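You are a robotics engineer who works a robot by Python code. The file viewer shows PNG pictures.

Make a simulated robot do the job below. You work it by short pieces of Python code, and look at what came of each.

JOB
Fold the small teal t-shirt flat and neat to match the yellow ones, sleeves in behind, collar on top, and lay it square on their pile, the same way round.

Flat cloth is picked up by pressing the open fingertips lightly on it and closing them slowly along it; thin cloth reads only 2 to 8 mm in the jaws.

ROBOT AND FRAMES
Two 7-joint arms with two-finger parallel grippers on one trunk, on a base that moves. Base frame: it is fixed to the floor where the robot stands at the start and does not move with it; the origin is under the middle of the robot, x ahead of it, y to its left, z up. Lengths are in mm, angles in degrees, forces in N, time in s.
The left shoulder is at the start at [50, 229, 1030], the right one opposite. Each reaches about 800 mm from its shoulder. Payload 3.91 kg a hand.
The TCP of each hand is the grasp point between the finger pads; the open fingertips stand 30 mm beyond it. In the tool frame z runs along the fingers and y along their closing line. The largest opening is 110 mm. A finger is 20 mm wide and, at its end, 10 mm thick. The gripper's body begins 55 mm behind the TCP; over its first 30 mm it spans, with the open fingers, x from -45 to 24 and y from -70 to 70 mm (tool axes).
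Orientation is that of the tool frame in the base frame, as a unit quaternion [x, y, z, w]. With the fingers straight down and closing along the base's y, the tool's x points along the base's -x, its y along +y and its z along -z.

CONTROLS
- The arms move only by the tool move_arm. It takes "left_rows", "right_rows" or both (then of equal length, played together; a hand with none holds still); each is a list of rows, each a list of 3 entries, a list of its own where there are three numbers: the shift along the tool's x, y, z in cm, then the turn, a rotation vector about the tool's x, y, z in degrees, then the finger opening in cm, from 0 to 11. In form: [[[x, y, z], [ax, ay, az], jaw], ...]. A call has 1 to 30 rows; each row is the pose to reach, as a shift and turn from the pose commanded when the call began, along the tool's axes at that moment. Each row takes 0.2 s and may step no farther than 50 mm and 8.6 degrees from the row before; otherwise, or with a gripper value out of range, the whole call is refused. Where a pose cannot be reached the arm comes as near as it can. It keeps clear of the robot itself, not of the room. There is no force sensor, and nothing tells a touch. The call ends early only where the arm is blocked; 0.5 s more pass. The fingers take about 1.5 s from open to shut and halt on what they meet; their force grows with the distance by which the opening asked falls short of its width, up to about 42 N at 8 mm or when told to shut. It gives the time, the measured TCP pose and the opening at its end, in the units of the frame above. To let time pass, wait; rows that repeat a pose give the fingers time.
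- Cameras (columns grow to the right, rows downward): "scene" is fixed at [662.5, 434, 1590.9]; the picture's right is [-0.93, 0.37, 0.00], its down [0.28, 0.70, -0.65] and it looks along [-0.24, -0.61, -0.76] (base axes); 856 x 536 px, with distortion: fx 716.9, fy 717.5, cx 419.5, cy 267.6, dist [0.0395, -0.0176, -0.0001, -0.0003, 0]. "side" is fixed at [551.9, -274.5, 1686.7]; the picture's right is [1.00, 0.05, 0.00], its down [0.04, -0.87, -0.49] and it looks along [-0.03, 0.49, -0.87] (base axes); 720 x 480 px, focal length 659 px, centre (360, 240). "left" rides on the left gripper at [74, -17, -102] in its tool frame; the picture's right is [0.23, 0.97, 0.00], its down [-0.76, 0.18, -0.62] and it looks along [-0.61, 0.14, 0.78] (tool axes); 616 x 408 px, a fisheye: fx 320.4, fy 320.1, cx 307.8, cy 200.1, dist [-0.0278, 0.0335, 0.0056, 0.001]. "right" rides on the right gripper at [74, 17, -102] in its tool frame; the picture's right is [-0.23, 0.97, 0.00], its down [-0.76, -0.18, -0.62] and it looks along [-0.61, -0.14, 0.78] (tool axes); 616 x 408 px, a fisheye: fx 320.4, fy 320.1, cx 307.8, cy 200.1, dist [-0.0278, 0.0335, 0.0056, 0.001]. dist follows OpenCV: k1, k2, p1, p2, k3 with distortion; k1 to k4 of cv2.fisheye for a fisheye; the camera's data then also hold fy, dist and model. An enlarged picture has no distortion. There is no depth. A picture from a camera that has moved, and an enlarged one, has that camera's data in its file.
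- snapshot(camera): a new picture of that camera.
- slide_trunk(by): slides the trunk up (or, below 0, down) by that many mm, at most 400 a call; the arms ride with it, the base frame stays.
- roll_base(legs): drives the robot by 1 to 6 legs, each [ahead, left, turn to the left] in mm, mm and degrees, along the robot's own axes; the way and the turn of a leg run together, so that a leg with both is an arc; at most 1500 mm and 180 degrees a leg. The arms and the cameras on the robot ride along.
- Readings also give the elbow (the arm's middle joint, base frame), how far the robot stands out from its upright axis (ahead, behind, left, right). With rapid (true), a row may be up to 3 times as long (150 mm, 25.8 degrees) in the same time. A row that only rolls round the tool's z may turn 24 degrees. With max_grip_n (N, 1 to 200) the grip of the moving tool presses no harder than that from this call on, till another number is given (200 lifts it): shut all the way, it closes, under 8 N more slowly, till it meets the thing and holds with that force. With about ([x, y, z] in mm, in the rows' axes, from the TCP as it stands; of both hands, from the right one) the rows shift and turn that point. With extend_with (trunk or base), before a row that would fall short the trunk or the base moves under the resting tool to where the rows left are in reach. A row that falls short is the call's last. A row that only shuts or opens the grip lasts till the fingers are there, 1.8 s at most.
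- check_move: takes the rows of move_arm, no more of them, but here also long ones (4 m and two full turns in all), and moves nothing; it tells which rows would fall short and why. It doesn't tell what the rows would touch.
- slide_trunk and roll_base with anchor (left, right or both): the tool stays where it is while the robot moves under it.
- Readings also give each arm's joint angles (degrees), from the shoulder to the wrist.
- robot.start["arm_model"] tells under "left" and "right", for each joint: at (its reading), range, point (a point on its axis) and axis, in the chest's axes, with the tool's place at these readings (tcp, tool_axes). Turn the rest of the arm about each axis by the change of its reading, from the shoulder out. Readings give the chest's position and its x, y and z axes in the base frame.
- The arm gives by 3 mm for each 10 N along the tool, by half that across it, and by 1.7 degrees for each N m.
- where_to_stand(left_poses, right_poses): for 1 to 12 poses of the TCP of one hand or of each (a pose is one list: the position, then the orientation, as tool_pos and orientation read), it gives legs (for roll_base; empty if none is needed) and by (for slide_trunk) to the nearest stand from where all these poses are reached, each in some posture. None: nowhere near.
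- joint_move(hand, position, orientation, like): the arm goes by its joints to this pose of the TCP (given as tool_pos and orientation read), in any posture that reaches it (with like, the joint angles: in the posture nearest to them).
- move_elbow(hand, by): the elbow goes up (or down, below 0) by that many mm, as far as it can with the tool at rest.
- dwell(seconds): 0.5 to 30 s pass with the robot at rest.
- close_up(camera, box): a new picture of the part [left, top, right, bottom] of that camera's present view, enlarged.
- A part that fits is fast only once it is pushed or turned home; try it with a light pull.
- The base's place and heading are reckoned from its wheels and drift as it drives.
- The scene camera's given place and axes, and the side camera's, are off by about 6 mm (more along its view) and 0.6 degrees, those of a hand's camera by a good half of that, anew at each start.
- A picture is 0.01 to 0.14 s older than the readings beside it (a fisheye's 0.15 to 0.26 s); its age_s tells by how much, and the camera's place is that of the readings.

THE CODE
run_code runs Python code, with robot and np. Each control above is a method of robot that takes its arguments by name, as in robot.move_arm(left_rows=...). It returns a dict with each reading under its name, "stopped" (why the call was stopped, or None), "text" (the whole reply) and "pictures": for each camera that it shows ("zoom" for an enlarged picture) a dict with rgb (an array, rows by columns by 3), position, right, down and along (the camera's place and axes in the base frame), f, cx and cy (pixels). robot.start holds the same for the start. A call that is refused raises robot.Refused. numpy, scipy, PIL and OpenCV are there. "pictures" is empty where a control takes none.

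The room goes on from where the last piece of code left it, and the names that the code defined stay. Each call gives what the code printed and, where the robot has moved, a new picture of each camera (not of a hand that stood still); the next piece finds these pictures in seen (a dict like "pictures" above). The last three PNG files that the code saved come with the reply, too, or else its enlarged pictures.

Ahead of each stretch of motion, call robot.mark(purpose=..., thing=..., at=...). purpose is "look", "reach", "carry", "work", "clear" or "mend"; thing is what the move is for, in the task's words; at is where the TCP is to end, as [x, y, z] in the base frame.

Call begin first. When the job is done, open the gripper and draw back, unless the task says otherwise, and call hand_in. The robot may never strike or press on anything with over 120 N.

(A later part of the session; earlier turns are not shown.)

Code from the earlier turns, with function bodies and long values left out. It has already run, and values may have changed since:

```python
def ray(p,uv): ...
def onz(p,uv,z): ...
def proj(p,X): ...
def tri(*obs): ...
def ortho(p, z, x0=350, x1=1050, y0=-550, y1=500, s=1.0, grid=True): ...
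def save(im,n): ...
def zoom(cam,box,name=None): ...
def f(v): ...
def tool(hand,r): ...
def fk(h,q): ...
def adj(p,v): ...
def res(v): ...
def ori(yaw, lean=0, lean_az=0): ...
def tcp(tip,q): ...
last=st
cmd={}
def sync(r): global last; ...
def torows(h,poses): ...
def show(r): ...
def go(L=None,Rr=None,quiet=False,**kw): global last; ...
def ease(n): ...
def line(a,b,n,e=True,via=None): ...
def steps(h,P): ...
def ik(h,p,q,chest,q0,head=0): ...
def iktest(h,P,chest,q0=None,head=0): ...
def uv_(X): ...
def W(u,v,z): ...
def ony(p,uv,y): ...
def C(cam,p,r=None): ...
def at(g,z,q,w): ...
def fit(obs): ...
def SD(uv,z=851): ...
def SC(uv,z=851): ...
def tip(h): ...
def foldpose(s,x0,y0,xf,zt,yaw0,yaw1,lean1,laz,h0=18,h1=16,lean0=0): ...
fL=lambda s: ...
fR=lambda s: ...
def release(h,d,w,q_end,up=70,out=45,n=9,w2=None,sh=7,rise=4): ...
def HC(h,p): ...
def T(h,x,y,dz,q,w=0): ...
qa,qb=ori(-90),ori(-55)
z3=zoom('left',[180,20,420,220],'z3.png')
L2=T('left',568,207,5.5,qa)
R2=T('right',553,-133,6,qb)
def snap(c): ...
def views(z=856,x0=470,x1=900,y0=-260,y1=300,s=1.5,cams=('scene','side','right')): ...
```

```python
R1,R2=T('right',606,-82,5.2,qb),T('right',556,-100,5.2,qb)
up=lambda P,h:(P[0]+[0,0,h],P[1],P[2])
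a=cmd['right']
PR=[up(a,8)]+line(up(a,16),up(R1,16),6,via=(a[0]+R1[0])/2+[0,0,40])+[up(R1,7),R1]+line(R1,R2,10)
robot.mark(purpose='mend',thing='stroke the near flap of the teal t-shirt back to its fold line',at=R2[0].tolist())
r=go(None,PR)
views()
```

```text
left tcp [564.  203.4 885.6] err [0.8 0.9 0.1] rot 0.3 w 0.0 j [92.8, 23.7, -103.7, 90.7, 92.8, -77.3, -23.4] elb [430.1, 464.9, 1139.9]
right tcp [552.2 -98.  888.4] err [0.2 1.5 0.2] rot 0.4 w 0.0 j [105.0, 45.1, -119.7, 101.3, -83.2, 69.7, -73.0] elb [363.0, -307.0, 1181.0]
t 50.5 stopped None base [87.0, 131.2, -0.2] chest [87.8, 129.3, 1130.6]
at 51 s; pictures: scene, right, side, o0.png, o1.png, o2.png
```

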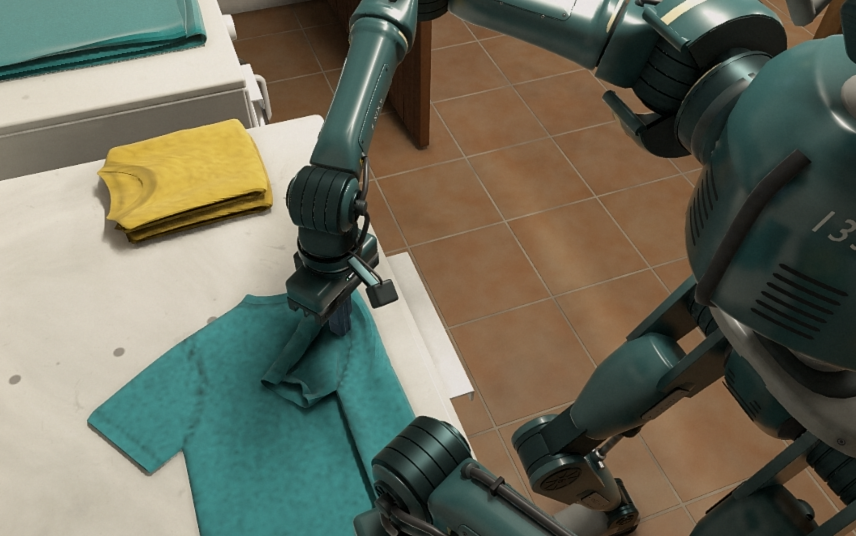

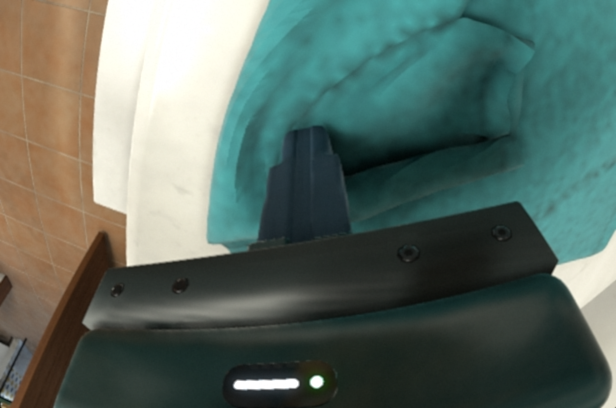

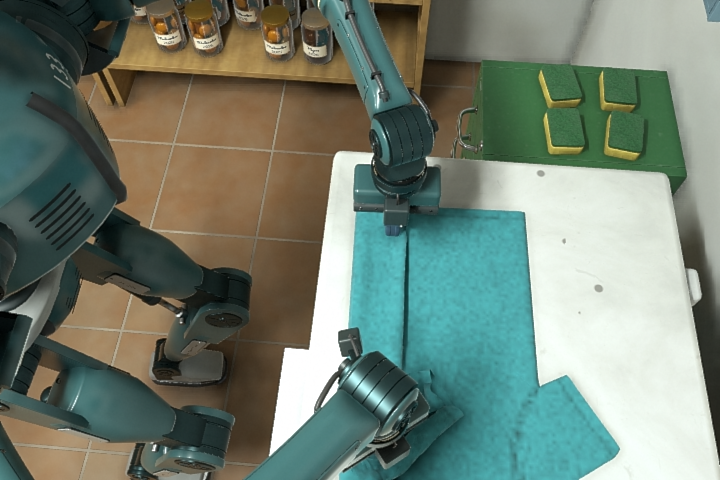

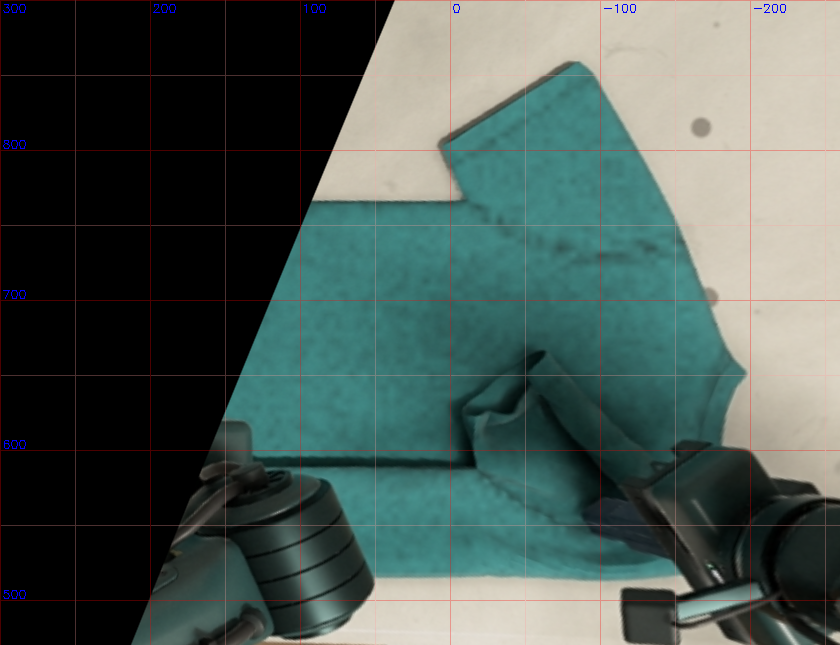

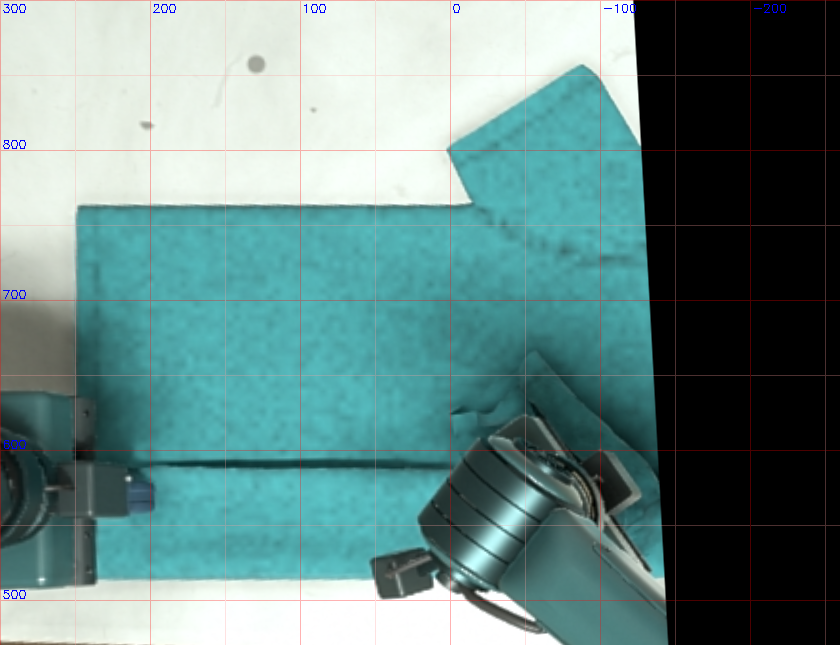

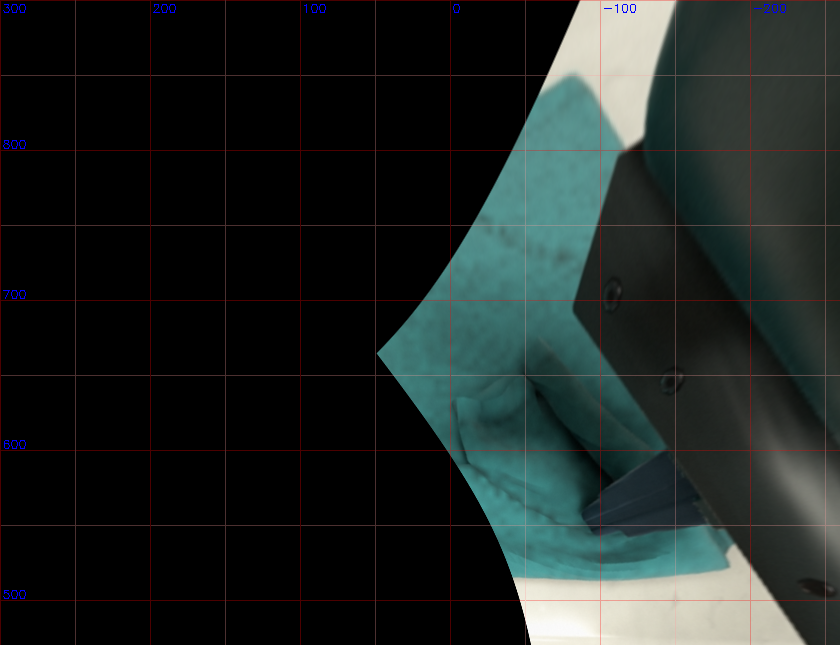

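```python
z1=zoom('scene',[240,280,400,430],'z1.png');z2=zoom('right',[190,0,560,260],'z2.png');z3=zoom('side',[320,350,480,480],'z3.png')
```

```text
at 51 s; pictures: z1.png, z2.png, z3.png
```

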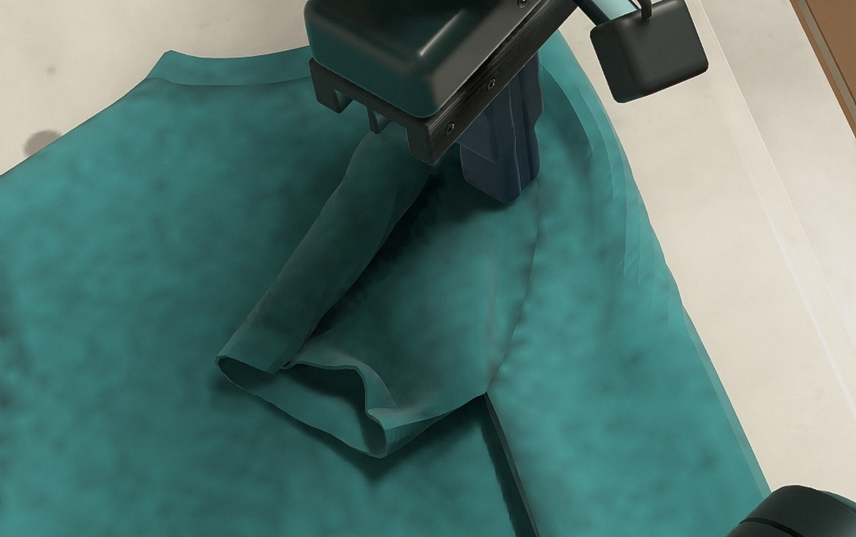

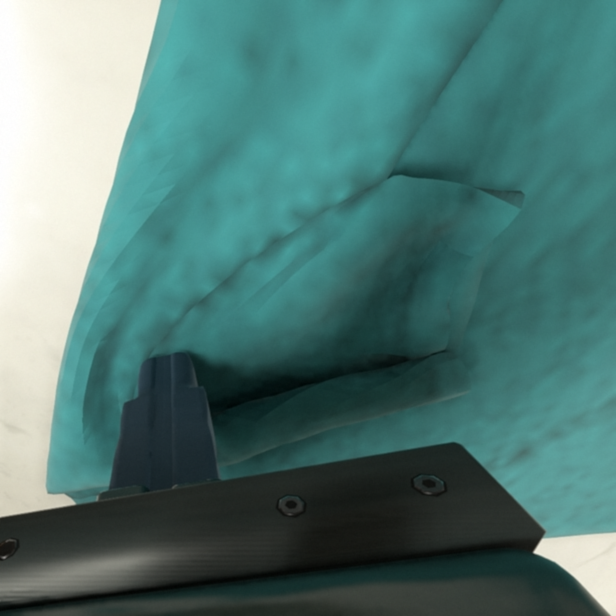

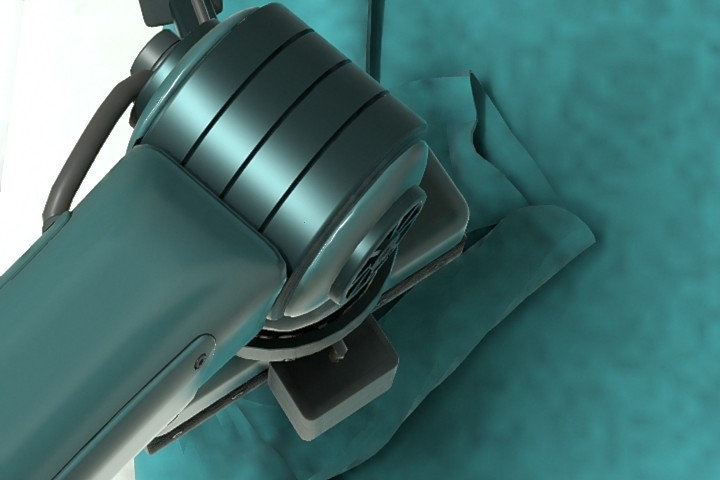

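```python
R1,R2=T('right',612,-44,7,qb),T('right',634,-88,7,qb)
a=cmd['right']
PR=[up(a,9)]+line(up(a,20),up(R1,22),6,via=(a[0]+R1[0])/2+[0,0,45])+[up(R1,10),R1]+line(R1,R2,9)
robot.mark(purpose='mend',thing='smooth the near sleeve of the teal t-shirt',at=T('right',650,-115,7,qb)[0].tolist())
r=go(None,PR)
z1=zoom('scene',[220,280,400,450],'z1.png');z2=zoom('right',[100,0,520,260],'z2.png')
p=snap('scene');save(ortho(C('scene',p),856,470,900,-260,300,s=1.5),'o0.png')
```

```text
left tcp [564.  203.4 885.7] err [0.8 0.9 0.2] rot 0.3 w 0.0 j [92.7, 23.7, -103.8, 90.7, 92.7, -77.3, -23.4] elb [429.9, 465.1, 1141.0]
right tcp [630.3 -86.3 890.2] err [0.3 1.2 0.2] rot 0.3 w 0.0 j [100.0, 34.2, -115.9, 79.1, -77.4, 71.8, -84.3] elb [400.8, -260.0, 1169.0]
t 54.6 stopped None base [87.0, 131.2, -0.2] chest [87.7, 129.2, 1131.4]
at 55 s; pictures: scene, right, side, z1.png, z2.png, o0.png
```

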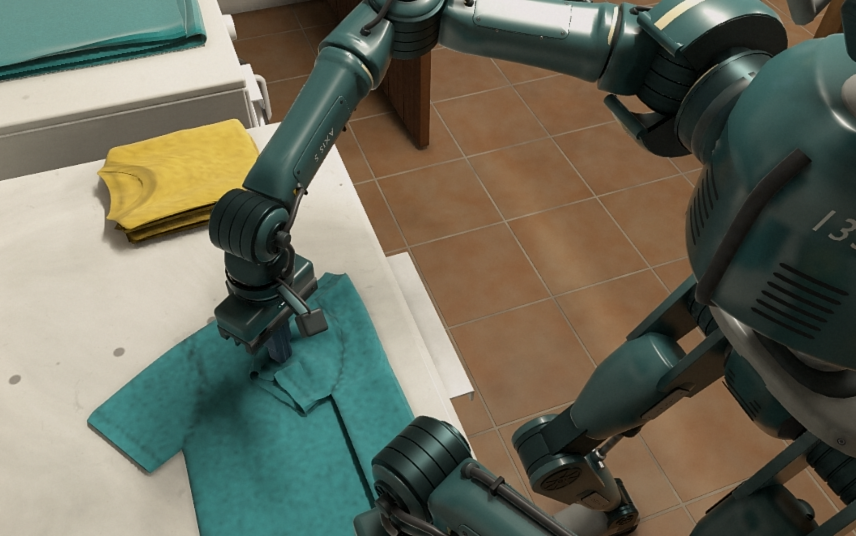

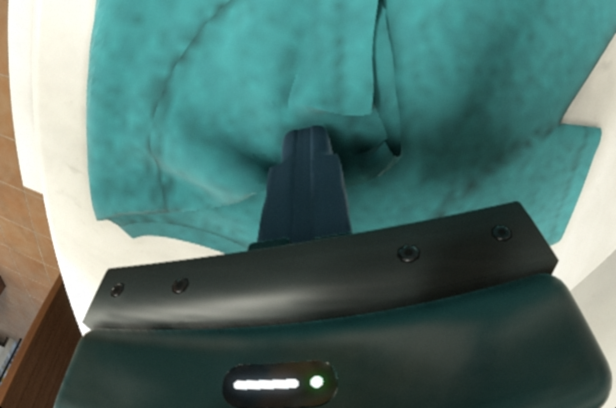

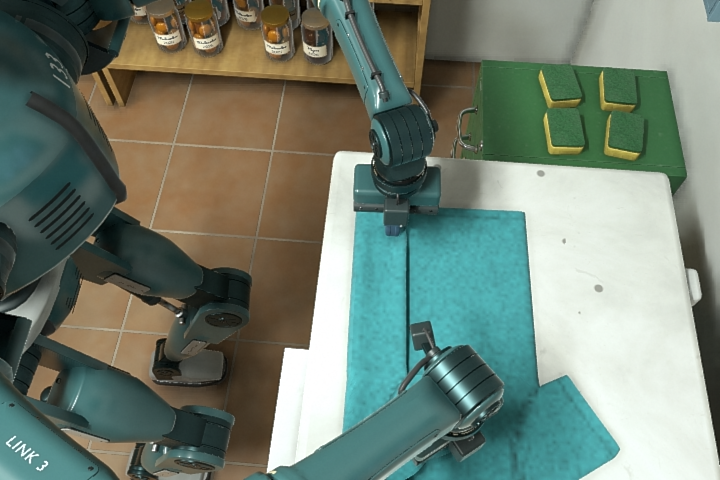

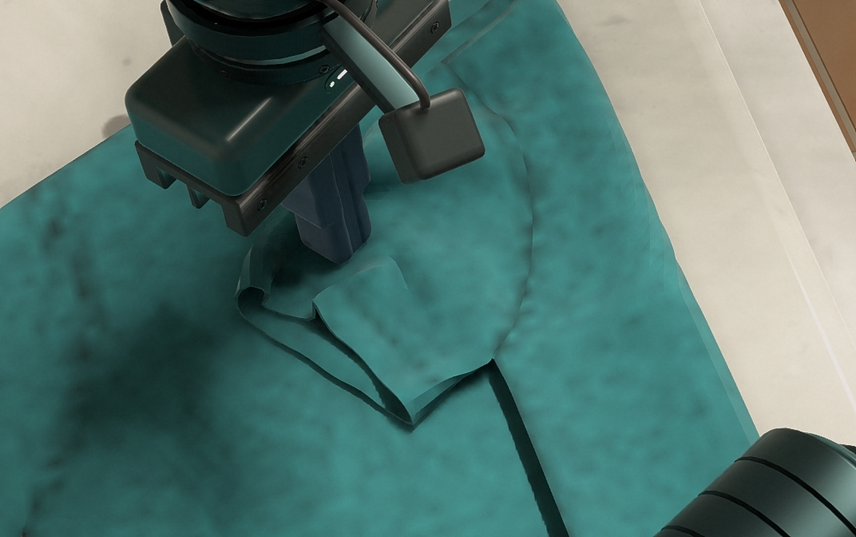

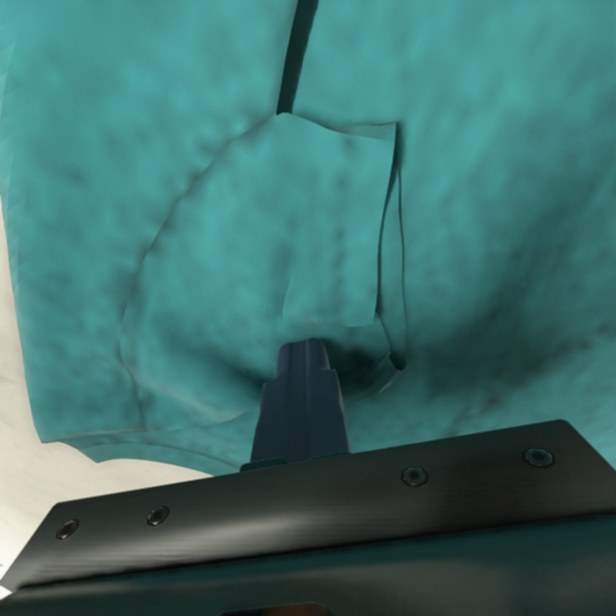

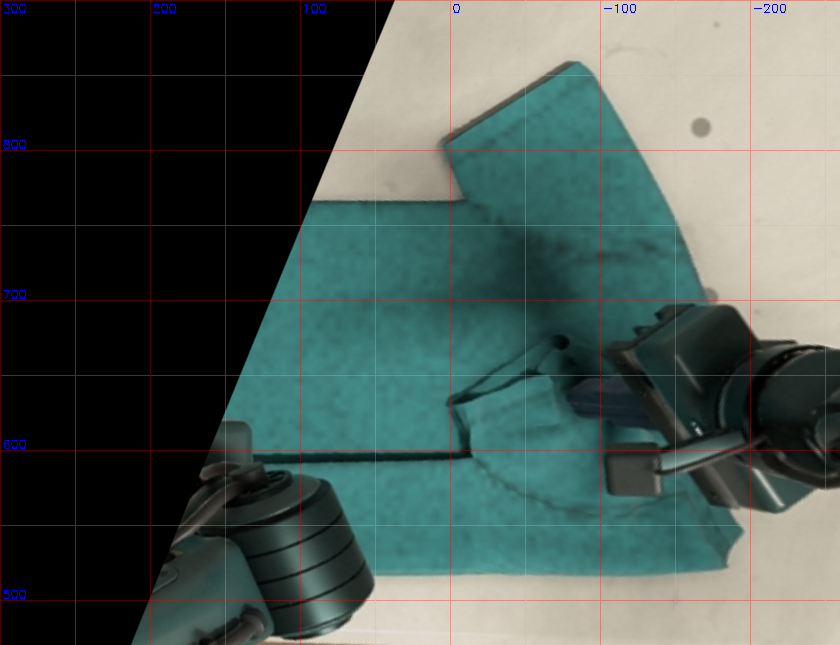

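```python
R2=T('right',657,-108,7,qb);R3=T('right',690,-105,85,qb,30)
a=cmd['left'];L3=T('left',620,222,85,qa,30)
PR=line(cmd['right'],R2,6)+line(R2,R3,7,via=R2[0]+[4,-4,50]);PL=[a]*6+line(a,L3,7,via=a[0]+[0,0,60])
r=go(PL,PR)
z1=zoom('scene',[200,260,420,460],'z1.png');z2=zoom('right',[60,0,480,260],'z2.png')
p=snap('scene');save(ortho(C('scene',p),856,470,900,-260,300,s=1.5),'o0.png')
```

```text
left tcp [615.3 218.5 964.9] err [ 0.1  1.  -0.1] rot 0.3 w 30.4 j [99.1, 21.8, -99.4, 78.2, 99.7, -85.9, -34.5] elb [430.0, 455.1, 1173.0]
right tcp [ 686.9 -103.2  968.4] err [0.9 1.3 0.4] rot 0.3 w 32.7 j [102.9, 27.7, -110.9, 59.0, -72.2, 83.5, -97.1] elb [414.9, -227.9, 1185.8]
t 57.9 stopped None base [87.0, 131.2, -0.2] chest [87.7, 129.4, 1129.9]
at 58 s; pictures: scene, right, left, side, z1.png, z2.png, o0.png
```

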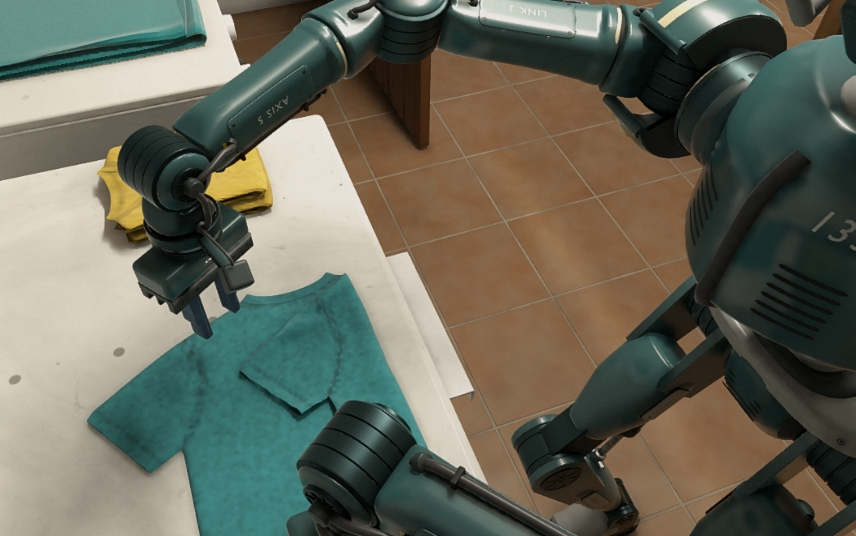

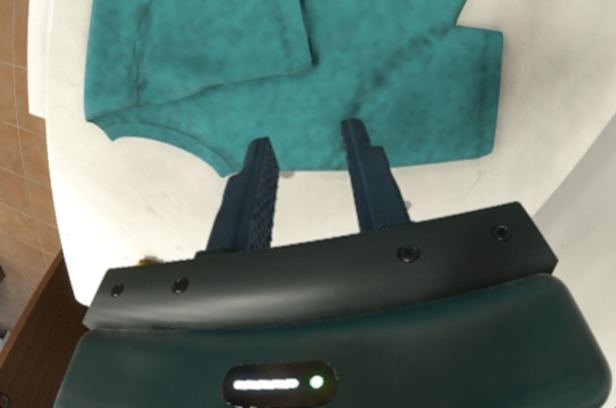

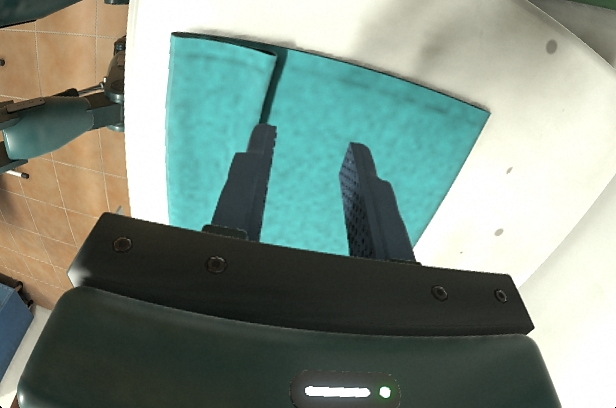

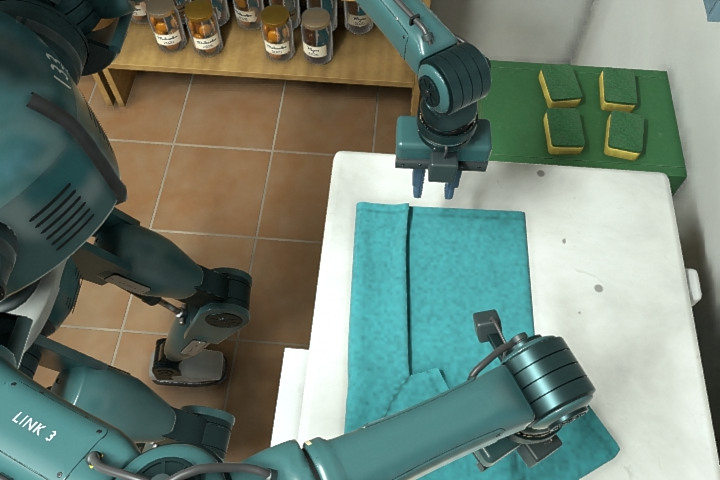

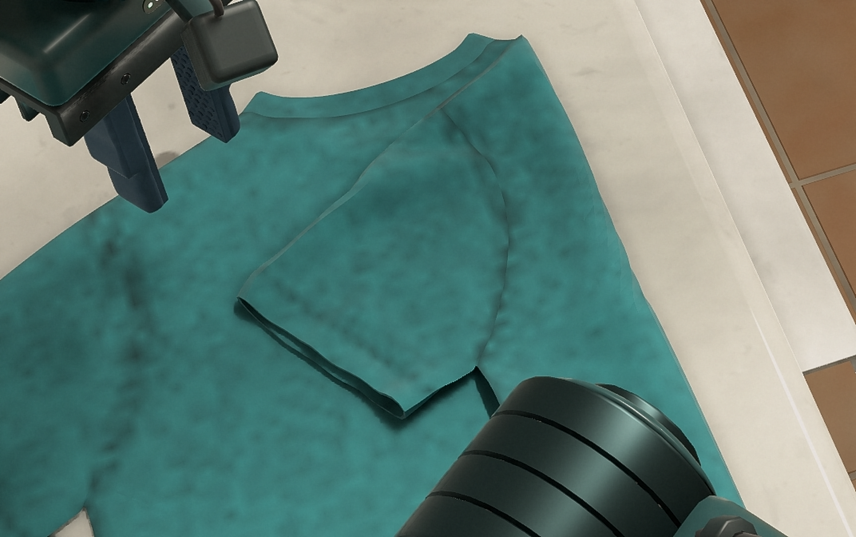

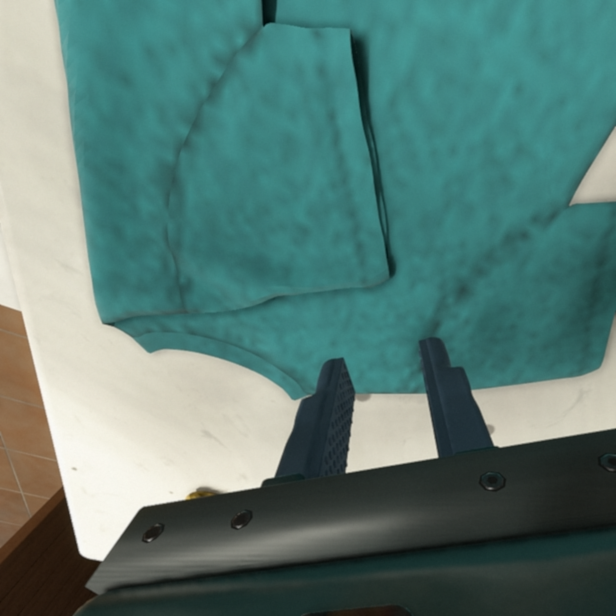

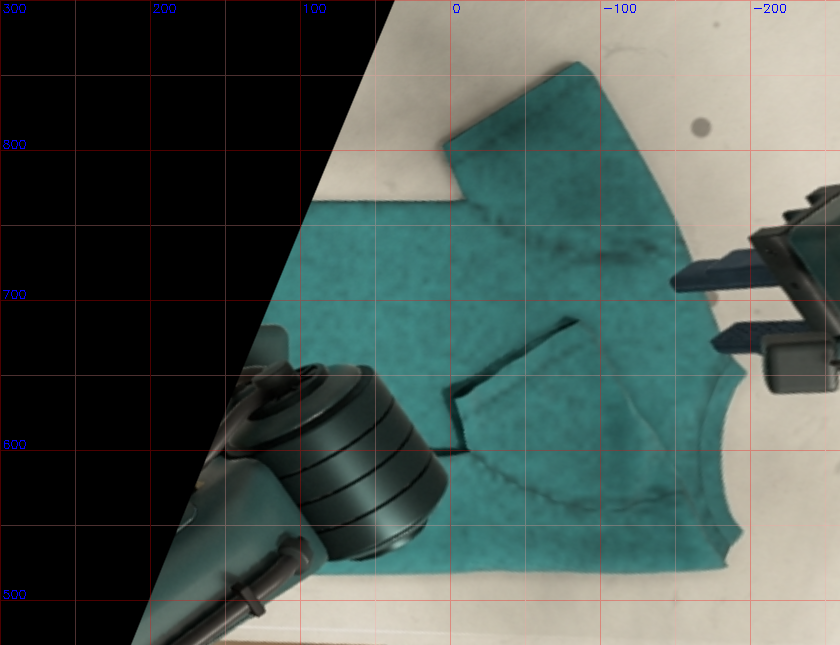

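```python
fh=SD((525,212))[0];fst=SD((619,450),852)[0];fst2=SC((87,421),852)[0];print(fh,fst,fst2)
wL,wR=32.,36.
gL=np.array([fh[0]-5-wL/2,fh[1]-20,0]);aR=np.radians(-10);dR=np.array([np.cos(aR),np.sin(aR),0])
gR=np.array([860,-86,0])-dR*(9+wR/2)
qL,qR=ori(-90),ori(-100)
robot.mark(purpose='reach',thing='far hem corner and far sleeve of the teal t-shirt',at=[float(gR[0]),float(gR[1]),883])
r=robot.roll_base(legs=[[110,0,0]]);sync(r);show(r)
hL,hR=T('left',gL[0],gL[1],35,qL,wL),T('right',gR[0],gR[1],35,qR,wR)
PL=line(cmd['left'],hL,9);PR=line(cmd['right'],hR,9)
c=robot.check_move(left_rows=torows('left',PL),right_rows=torows('right',PR))['text'];print(c,steps('left',PL),steps('right',PR))
if c.startswith('every'):
    r=go(PL,PR)
    zl=zoom('left',[200,40,420,220],'z1.png');zr=zoom('right',[200,20,430,230],'z2.png')
```

```text
[765.5911234  251.13401578 851.        ] [857.94491136 -88.82431693 852.        ] [859.97821656 -86.86647066 852.        ]
left tcp [693.7 218.5 964.4] err [0. 0. 0.] rot 0.0 w 30.4 j [99.0, 21.7, -99.4, 78.1, 99.7, -85.9, -34.5] elb [508.1, 453.9, 1172.9]
right tcp [ 764.2 -103.2  967.9] err [0. 0. 0.] rot 0.0 w 30.0 j [102.9, 27.8, -111.0, 59.2, -72.2, 83.4, -97.0] elb [492.1, -228.1, 1185.9]
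t 62.2 stopped stopped in leg 1: the robot was blocked (the scanner: something stands in the base's way); the commanded pose is now the measured one base [164.7, 129.8, -0.1] chest [165.5, 129.4, 1130.1]
right hand would fall short: row 9 (row 9: the arm is stretched; short by 4.0 mm and 2.0 degrees; no clear posture reaches the last pose from here; it does with the base 100.0 mm ahead and 0.0 to the left; it does with the tool turned by [-3.0, -15.0, 0.0] degrees about the base axes; with extend_with the robot looks for a place from which the rows are in reach) (np.float64(10.0), np.float64(0.0)) (np.float64(12.5), np.float64(6.6))
at 62 s; pictures: scene, right, left, side
```

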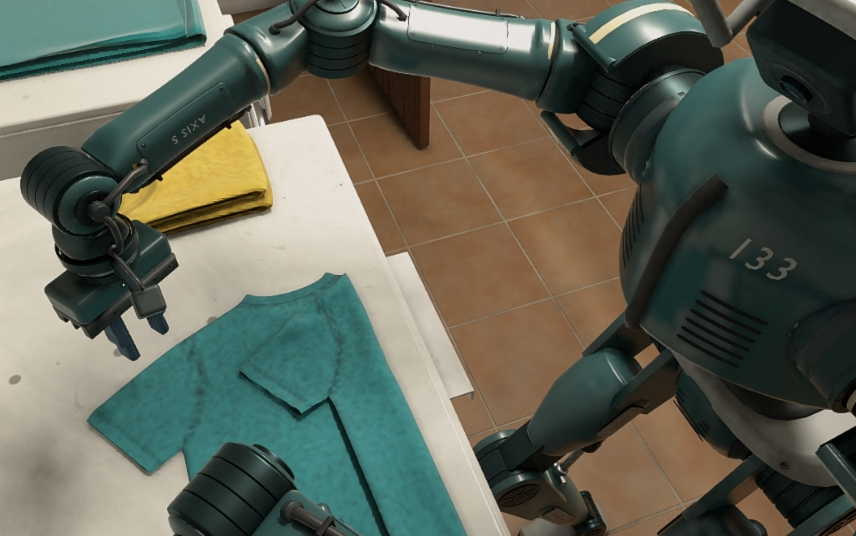

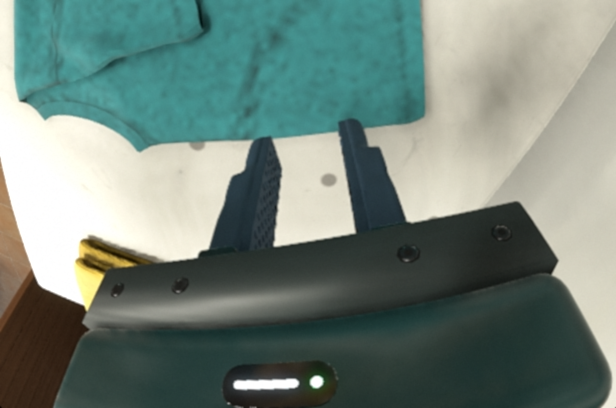

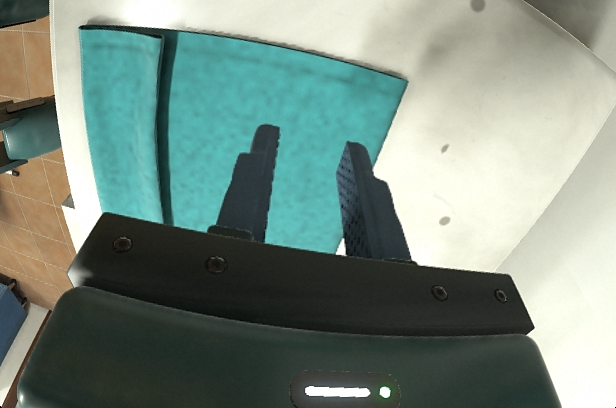

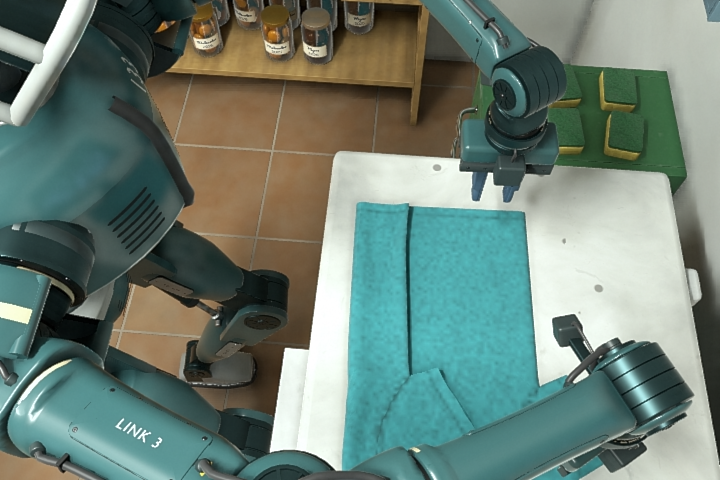

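```python
cT,cB=np.array([860,-87,0.]),SD((567,375),852)[0]*[1,1,0];ct=(cB-cT)/np.linalg.norm(cB-cT);cn=np.array([-ct[1],ct[0],0]);print(cB,ct,cn)
wR=34.
gR=cT+ct*46+cn*(7+wR/2);yawR=-90+np.degrees(np.arctan2(-cn[1],-cn[0]));qR=ori(yawR);print(gR,yawR)
hL,hR=T('left',gL[0],gL[1],30,qL,wL),T('right',gR[0],gR[1],30,qR,wR)
PL=line(cmd['left'],hL,7);PR=line(cmd['right'],hR,7)
c=robot.check_move(left_rows=torows('left',PL+[T('left',gL[0],gL[1],0,qL,wL)]),right_rows=torows('right',PR+[T('right',gR[0]+3,gR[1],0,qR,wR)]))['text'];print(c,steps('left',PL),steps('right',PR))
if c.startswith('every'):
    robot.mark(purpose='reach',thing='far hem corner and far sleeve of the teal t-shirt',at=[float(gR[0]),float(gR[1]),883])
    r=go(PL,PR)
    zl=zoom('left',[200,40,420,220],'z1.png');zr=zoom('right',[200,20,430,230],'z2.png')
```

```text
[803.24037025   3.33019343   0.        ] [-0.53204153  0.84671826  0.        ] [-0.84671826 -0.53204153  0.        ]
[815.20485126 -60.81995704   0.        ] -57.856502852099595
every row is in reach (np.float64(13.5), np.float64(0.0)) (np.float64(15.8), np.float64(0.6))
left tcp [739.3 226.7 910.2] err [-0.5  0.1  0.2] rot 0.3 w 31.5 j [92.2, 16.7, -100.2, 63.3, 96.4, -82.2, -44.0] elb [517.9, 428.0, 1138.1]
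right tcp [811.3 -60.6 912.6] err [ 0.1 -0.3 -0.4] rot 0.2 w 34.2 j [92.6, 10.7, -109.9, 31.3, -71.8, 82.2, -103.2] elb [523.0, -138.9, 1136.8]
t 64.0 stopped None base [164.7, 129.8, -0.1] chest [165.6, 129.4, 1130.1]
at 64 s; pictures: scene, right, left, side, z1.png, z2.png
```

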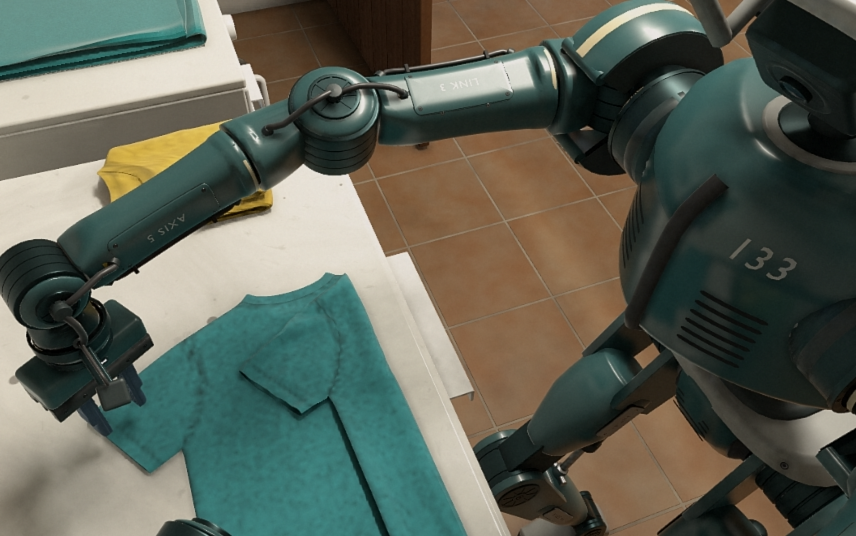

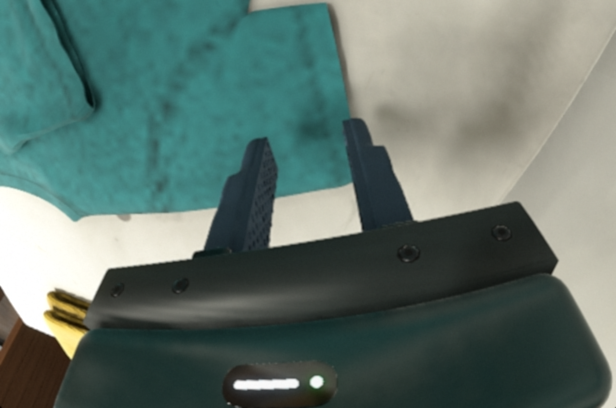

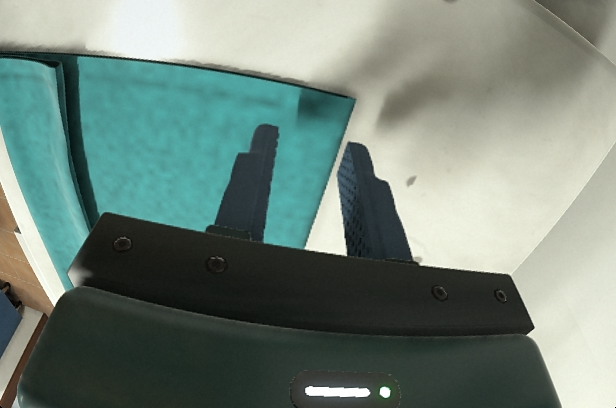

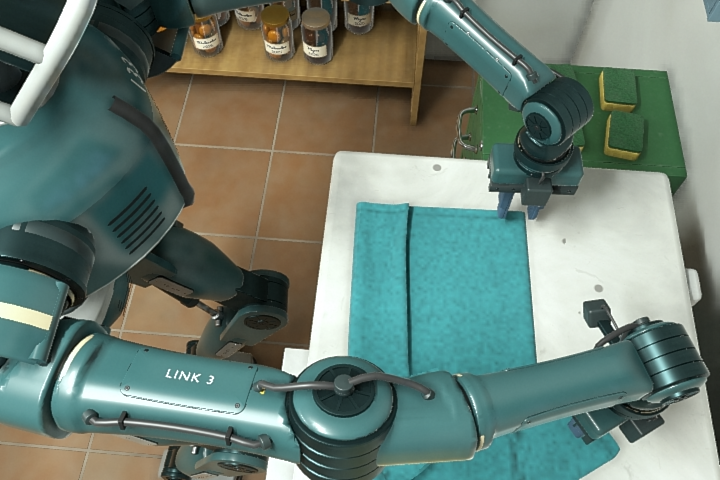

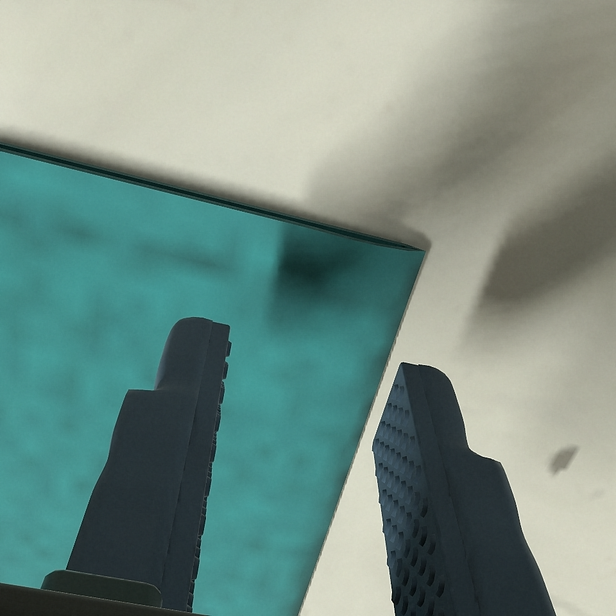

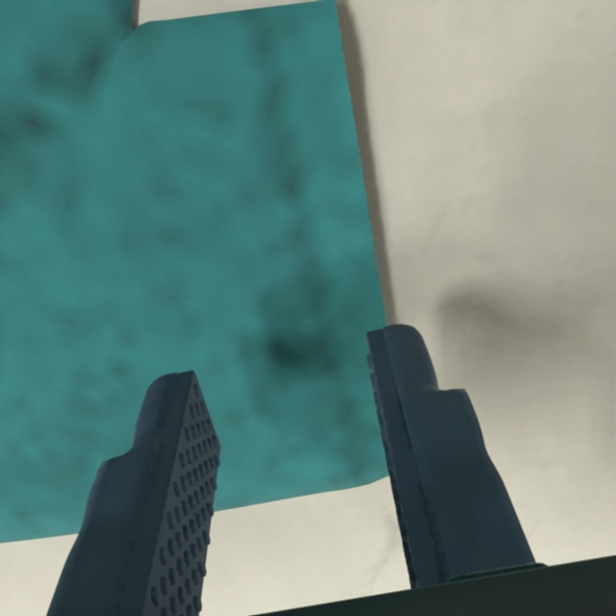

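```python
def intool(h,zz,uv,z):
    p,q=tool(h,last);return q.inv().apply(onz(C(h,zz),uv,z)-p).round(1)
for z in (849,852,855):
    print(z,'L edge',intool('left',zl,[(426,250),(370,415)],z)[:,:2].tolist(),'R cuff',intool('right',zr,[(336,0),(383,320)],z+2)[:,:2].tolist())
print('L pad',intool('left',zl,[(402,362),(373,447),(230,325)],880.2),'R pad',intool('right',zr,[(367,332),(193,371),(219,450)],882.6))
print(onz(C('left',zl),[(426,250)],851).round(1),fh, onz(C('right',seen['right']),[(327,3),(247,13),(77,220)],853).round(1),cB)
```

```text
849 L edge [[20.8, 21.0], [-21.5, 21.1]] R cuff [[62.0, 22.8], [-2.2, 21.9]]
852 L edge [[21.7, 20.3], [-19.7, 20.4]] R cuff [[62.1, 22.7], [-0.9, 21.8]]
855 L edge [[22.7, 19.6], [-18.0, 19.6]] R cuff [[62.3, 22.5], [0.5, 21.7]]
L pad [[  9.4  16.2  29.9]
 [-10.5  16.4  30.1]
 [  9.3 -16.8  29.9]] R pad [[ 10.2  17.2  30. ]
 [ 10.1 -18.7  30. ]
 [ -9.4 -19.   30. ]]
[[759.8 247.8 851. ]] [765.5911234  251.13401578 851.        ] [[ 797.6    4.2  853. ]
 [ 762.1  -12.3  853. ]
 [ 650.5 -195.   853. ]] [803.24037025   3.33019343   0.        ]
at 64 s; pictures: none, as the robot has not moved
```

```python
def touch(G,z0,n=5,want=2.0,step=2.5,zmin=843):
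    # G: hand -> (xy told, q, w)
    z=dict(z0);mk=lambda h:at(G[h][0],z[h],G[h][1],G[h][2])
    a=lambda h,P:P if h in G else None
    r=go(*[line(cmd[h],mk(h),n) if h in G else None for h in('left','right')],quiet=True)
    for i in range(7):
        e={h:round(float(r[h+'_tool_pos'][2]-cmd[h][0][2]),2) for h in G};print(z,e)
        if all(v>0.9 for v in e.values()):break
        for h in G:
            if e[h]<=0.9: z[h]=max(zmin,z[h]-step)
        r=go(*[[mk(h)] if h in G else None for h in('left','right')],quiet=True)
    return {h:z[h]+e[h] for h in G}
gL2=tip('left')+[-1,0,0];gR2=tip('right')
zc_=touch({'left':(gL2,qL,wL),'right':(gR2,qR,wR)},{'left':851.,'right':854.});print(zc_)
robot.mark(purpose='work',thing='pinch the far hem corner and sleeve of the teal t-shirt',at=[float(gR2[0]),float(gR2[1]),882])
n=8
PL=[at(gL2,zc_['left']-2,qL,wL*(1-(i+1)/n)) for i in range(n)];PR=[at(gR2,zc_['right']-2,qR,wR*(1-(i+1)/n)) for i in range(n)]
r=go(PL+PL[-1:],PR+PR[-1:])
zoom('left',[210,60,420,230],'z1.png');zoom('right',[210,20,410,220],'z2.png');
```

```text
{'left': 851.0, 'right': 854.0} {'left': 0.7, 'right': 0.7}
{'left': 848.5, 'right': 851.5} {'left': 2.1, 'right': 2.9}
{'left': 850.6, 'right': 854.4}
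left tcp [738.4 226.4 880.8] err [-0.4 -0.2  2.2] rot 0.3 w 3.4 j [90.0, 15.8, -102.7, 62.3, 95.8, -78.9, -44.2] elb [520.0, 423.8, 1126.9]
right tcp [810.6 -60.1 884.5] err [-0.6  0.2  2.1] rot 0.4 w 3.0 j [89.6, 10.4, -110.0, 30.7, -72.6, 79.2, -103.4] elb [523.1, -137.0, 1122.1]
t 70.7 stopped None base [164.7, 129.8, -0.1] chest [165.0, 129.6, 1131.0]
at 71 s; pictures: scene, right, left, side, z1.png, z2.png
```

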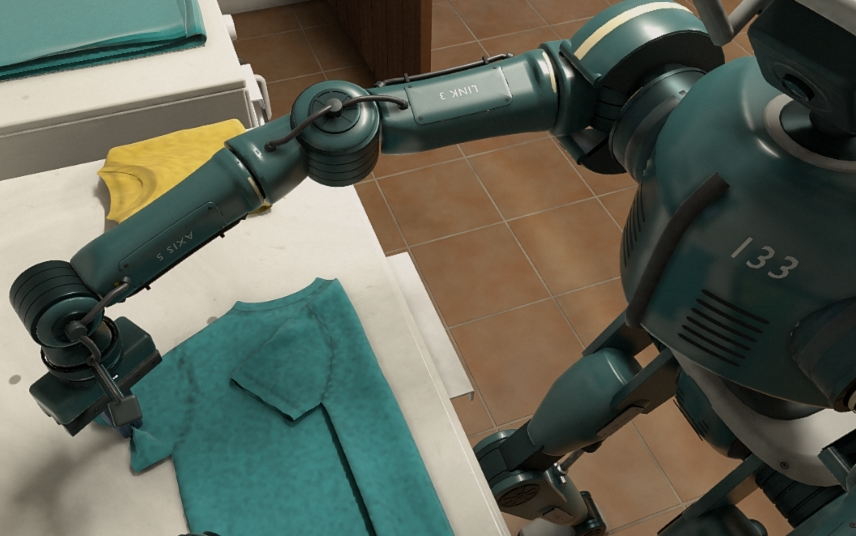

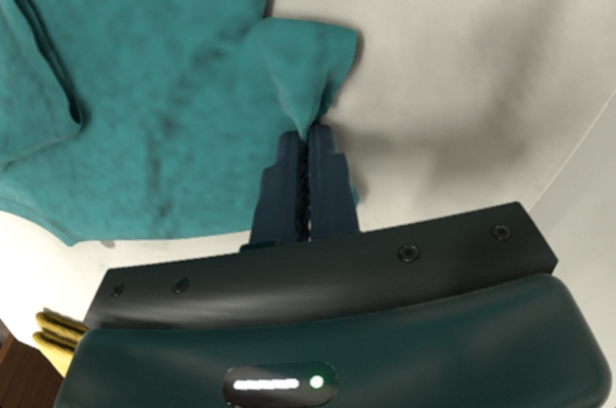

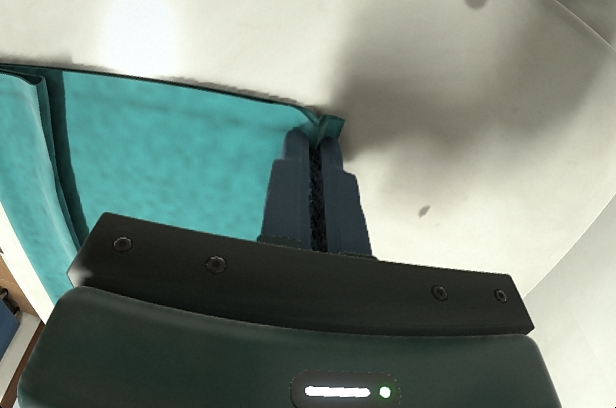

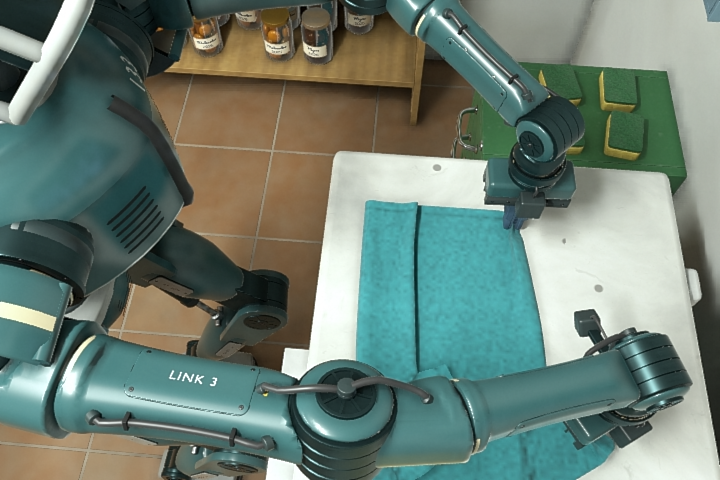

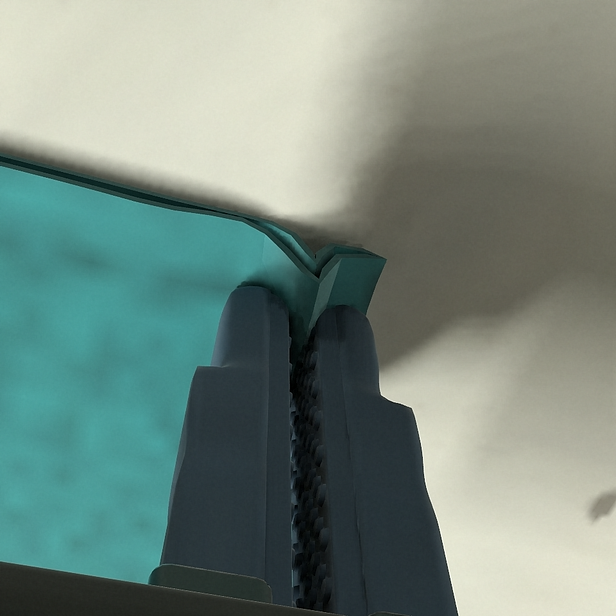

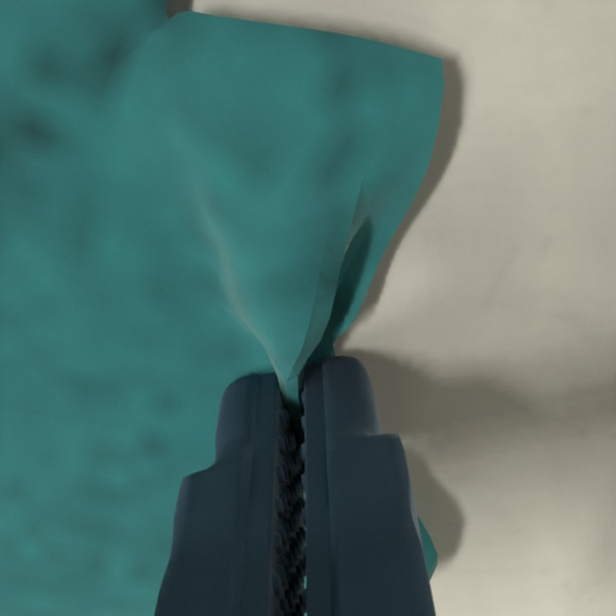

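```python
print(SD([(366,200),(359,290),(356,355)],856).round(),SC([(338,279),(450,536)],856).round())
OFF={'left':np.array([-5.5,-3.5,0]),'right':np.array([-5,0.5,0])};ZT={'left':850.3,'right':853.5}
xf=712
tl,tr=tip('left'),tip('right')
fL=lambda s:foldpose(s,tl[0],tl[1],xf+OFF['left'][0],ZT['left'],-90,-90,32,0,h0=2,h1=16)
fR=lambda s:foldpose(s,tr[0],tr[1]-4*s,xf+OFF['right'][0],ZT['right'],yawR,-180-yawR,25,-20,h0=2,h1=22)
ss=np.linspace(0,1,25)[1:]
PL=[fL(s) for s in ss];PR=[fR(s) for s in ss];print(steps('left',PL),steps('right',PR),PL[-1][0],PR[-1][0])
c=robot.check_move(left_rows=torows('left',PL),right_rows=torows('right',PR))['text'];print(c)
if c.startswith('every'):
    robot.mark(purpose='work',thing='fold the far side and sleeve of the teal t-shirt in',at=PR[-1][0].tolist())
    r=go(PL,PR)
    views()
```

```text
[[528. 256. 856.]
 [526. 108. 856.]
 [527.  14. 856.]] [[ 534. -177.  856.]
 [ 533.  189.  856.]]
(np.float64(7.0), np.float64(2.1)) (np.float64(15.8), np.float64(3.1)) [658.31129867 226.63401578 891.74144288] [590.88121088 -59.98363829 902.68923361]
every row is in reach
left tcp [658.6 226.4 891.8] err [ 0.3 -0.2  0.1] rot 0.1 w 3.4 j [95.9, 31.2, -111.2, 111.9, 54.0, -69.2, 2.1] elb [490.0, 502.1, 1150.1]
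right tcp [590.4 -59.  902.2] err [-0.5  1.  -0.5] rot 0.3 w 3.0 j [111.1, 41.4, -125.5, 126.0, -115.2, 70.3, 31.8] elb [446.1, -293.0, 1206.2]
t 76.0 stopped None base [164.7, 129.8, -0.1] chest [165.6, 129.5, 1129.6]
at 76 s; pictures: scene, right, left, side, o0.png, o1.png, o2.png
```

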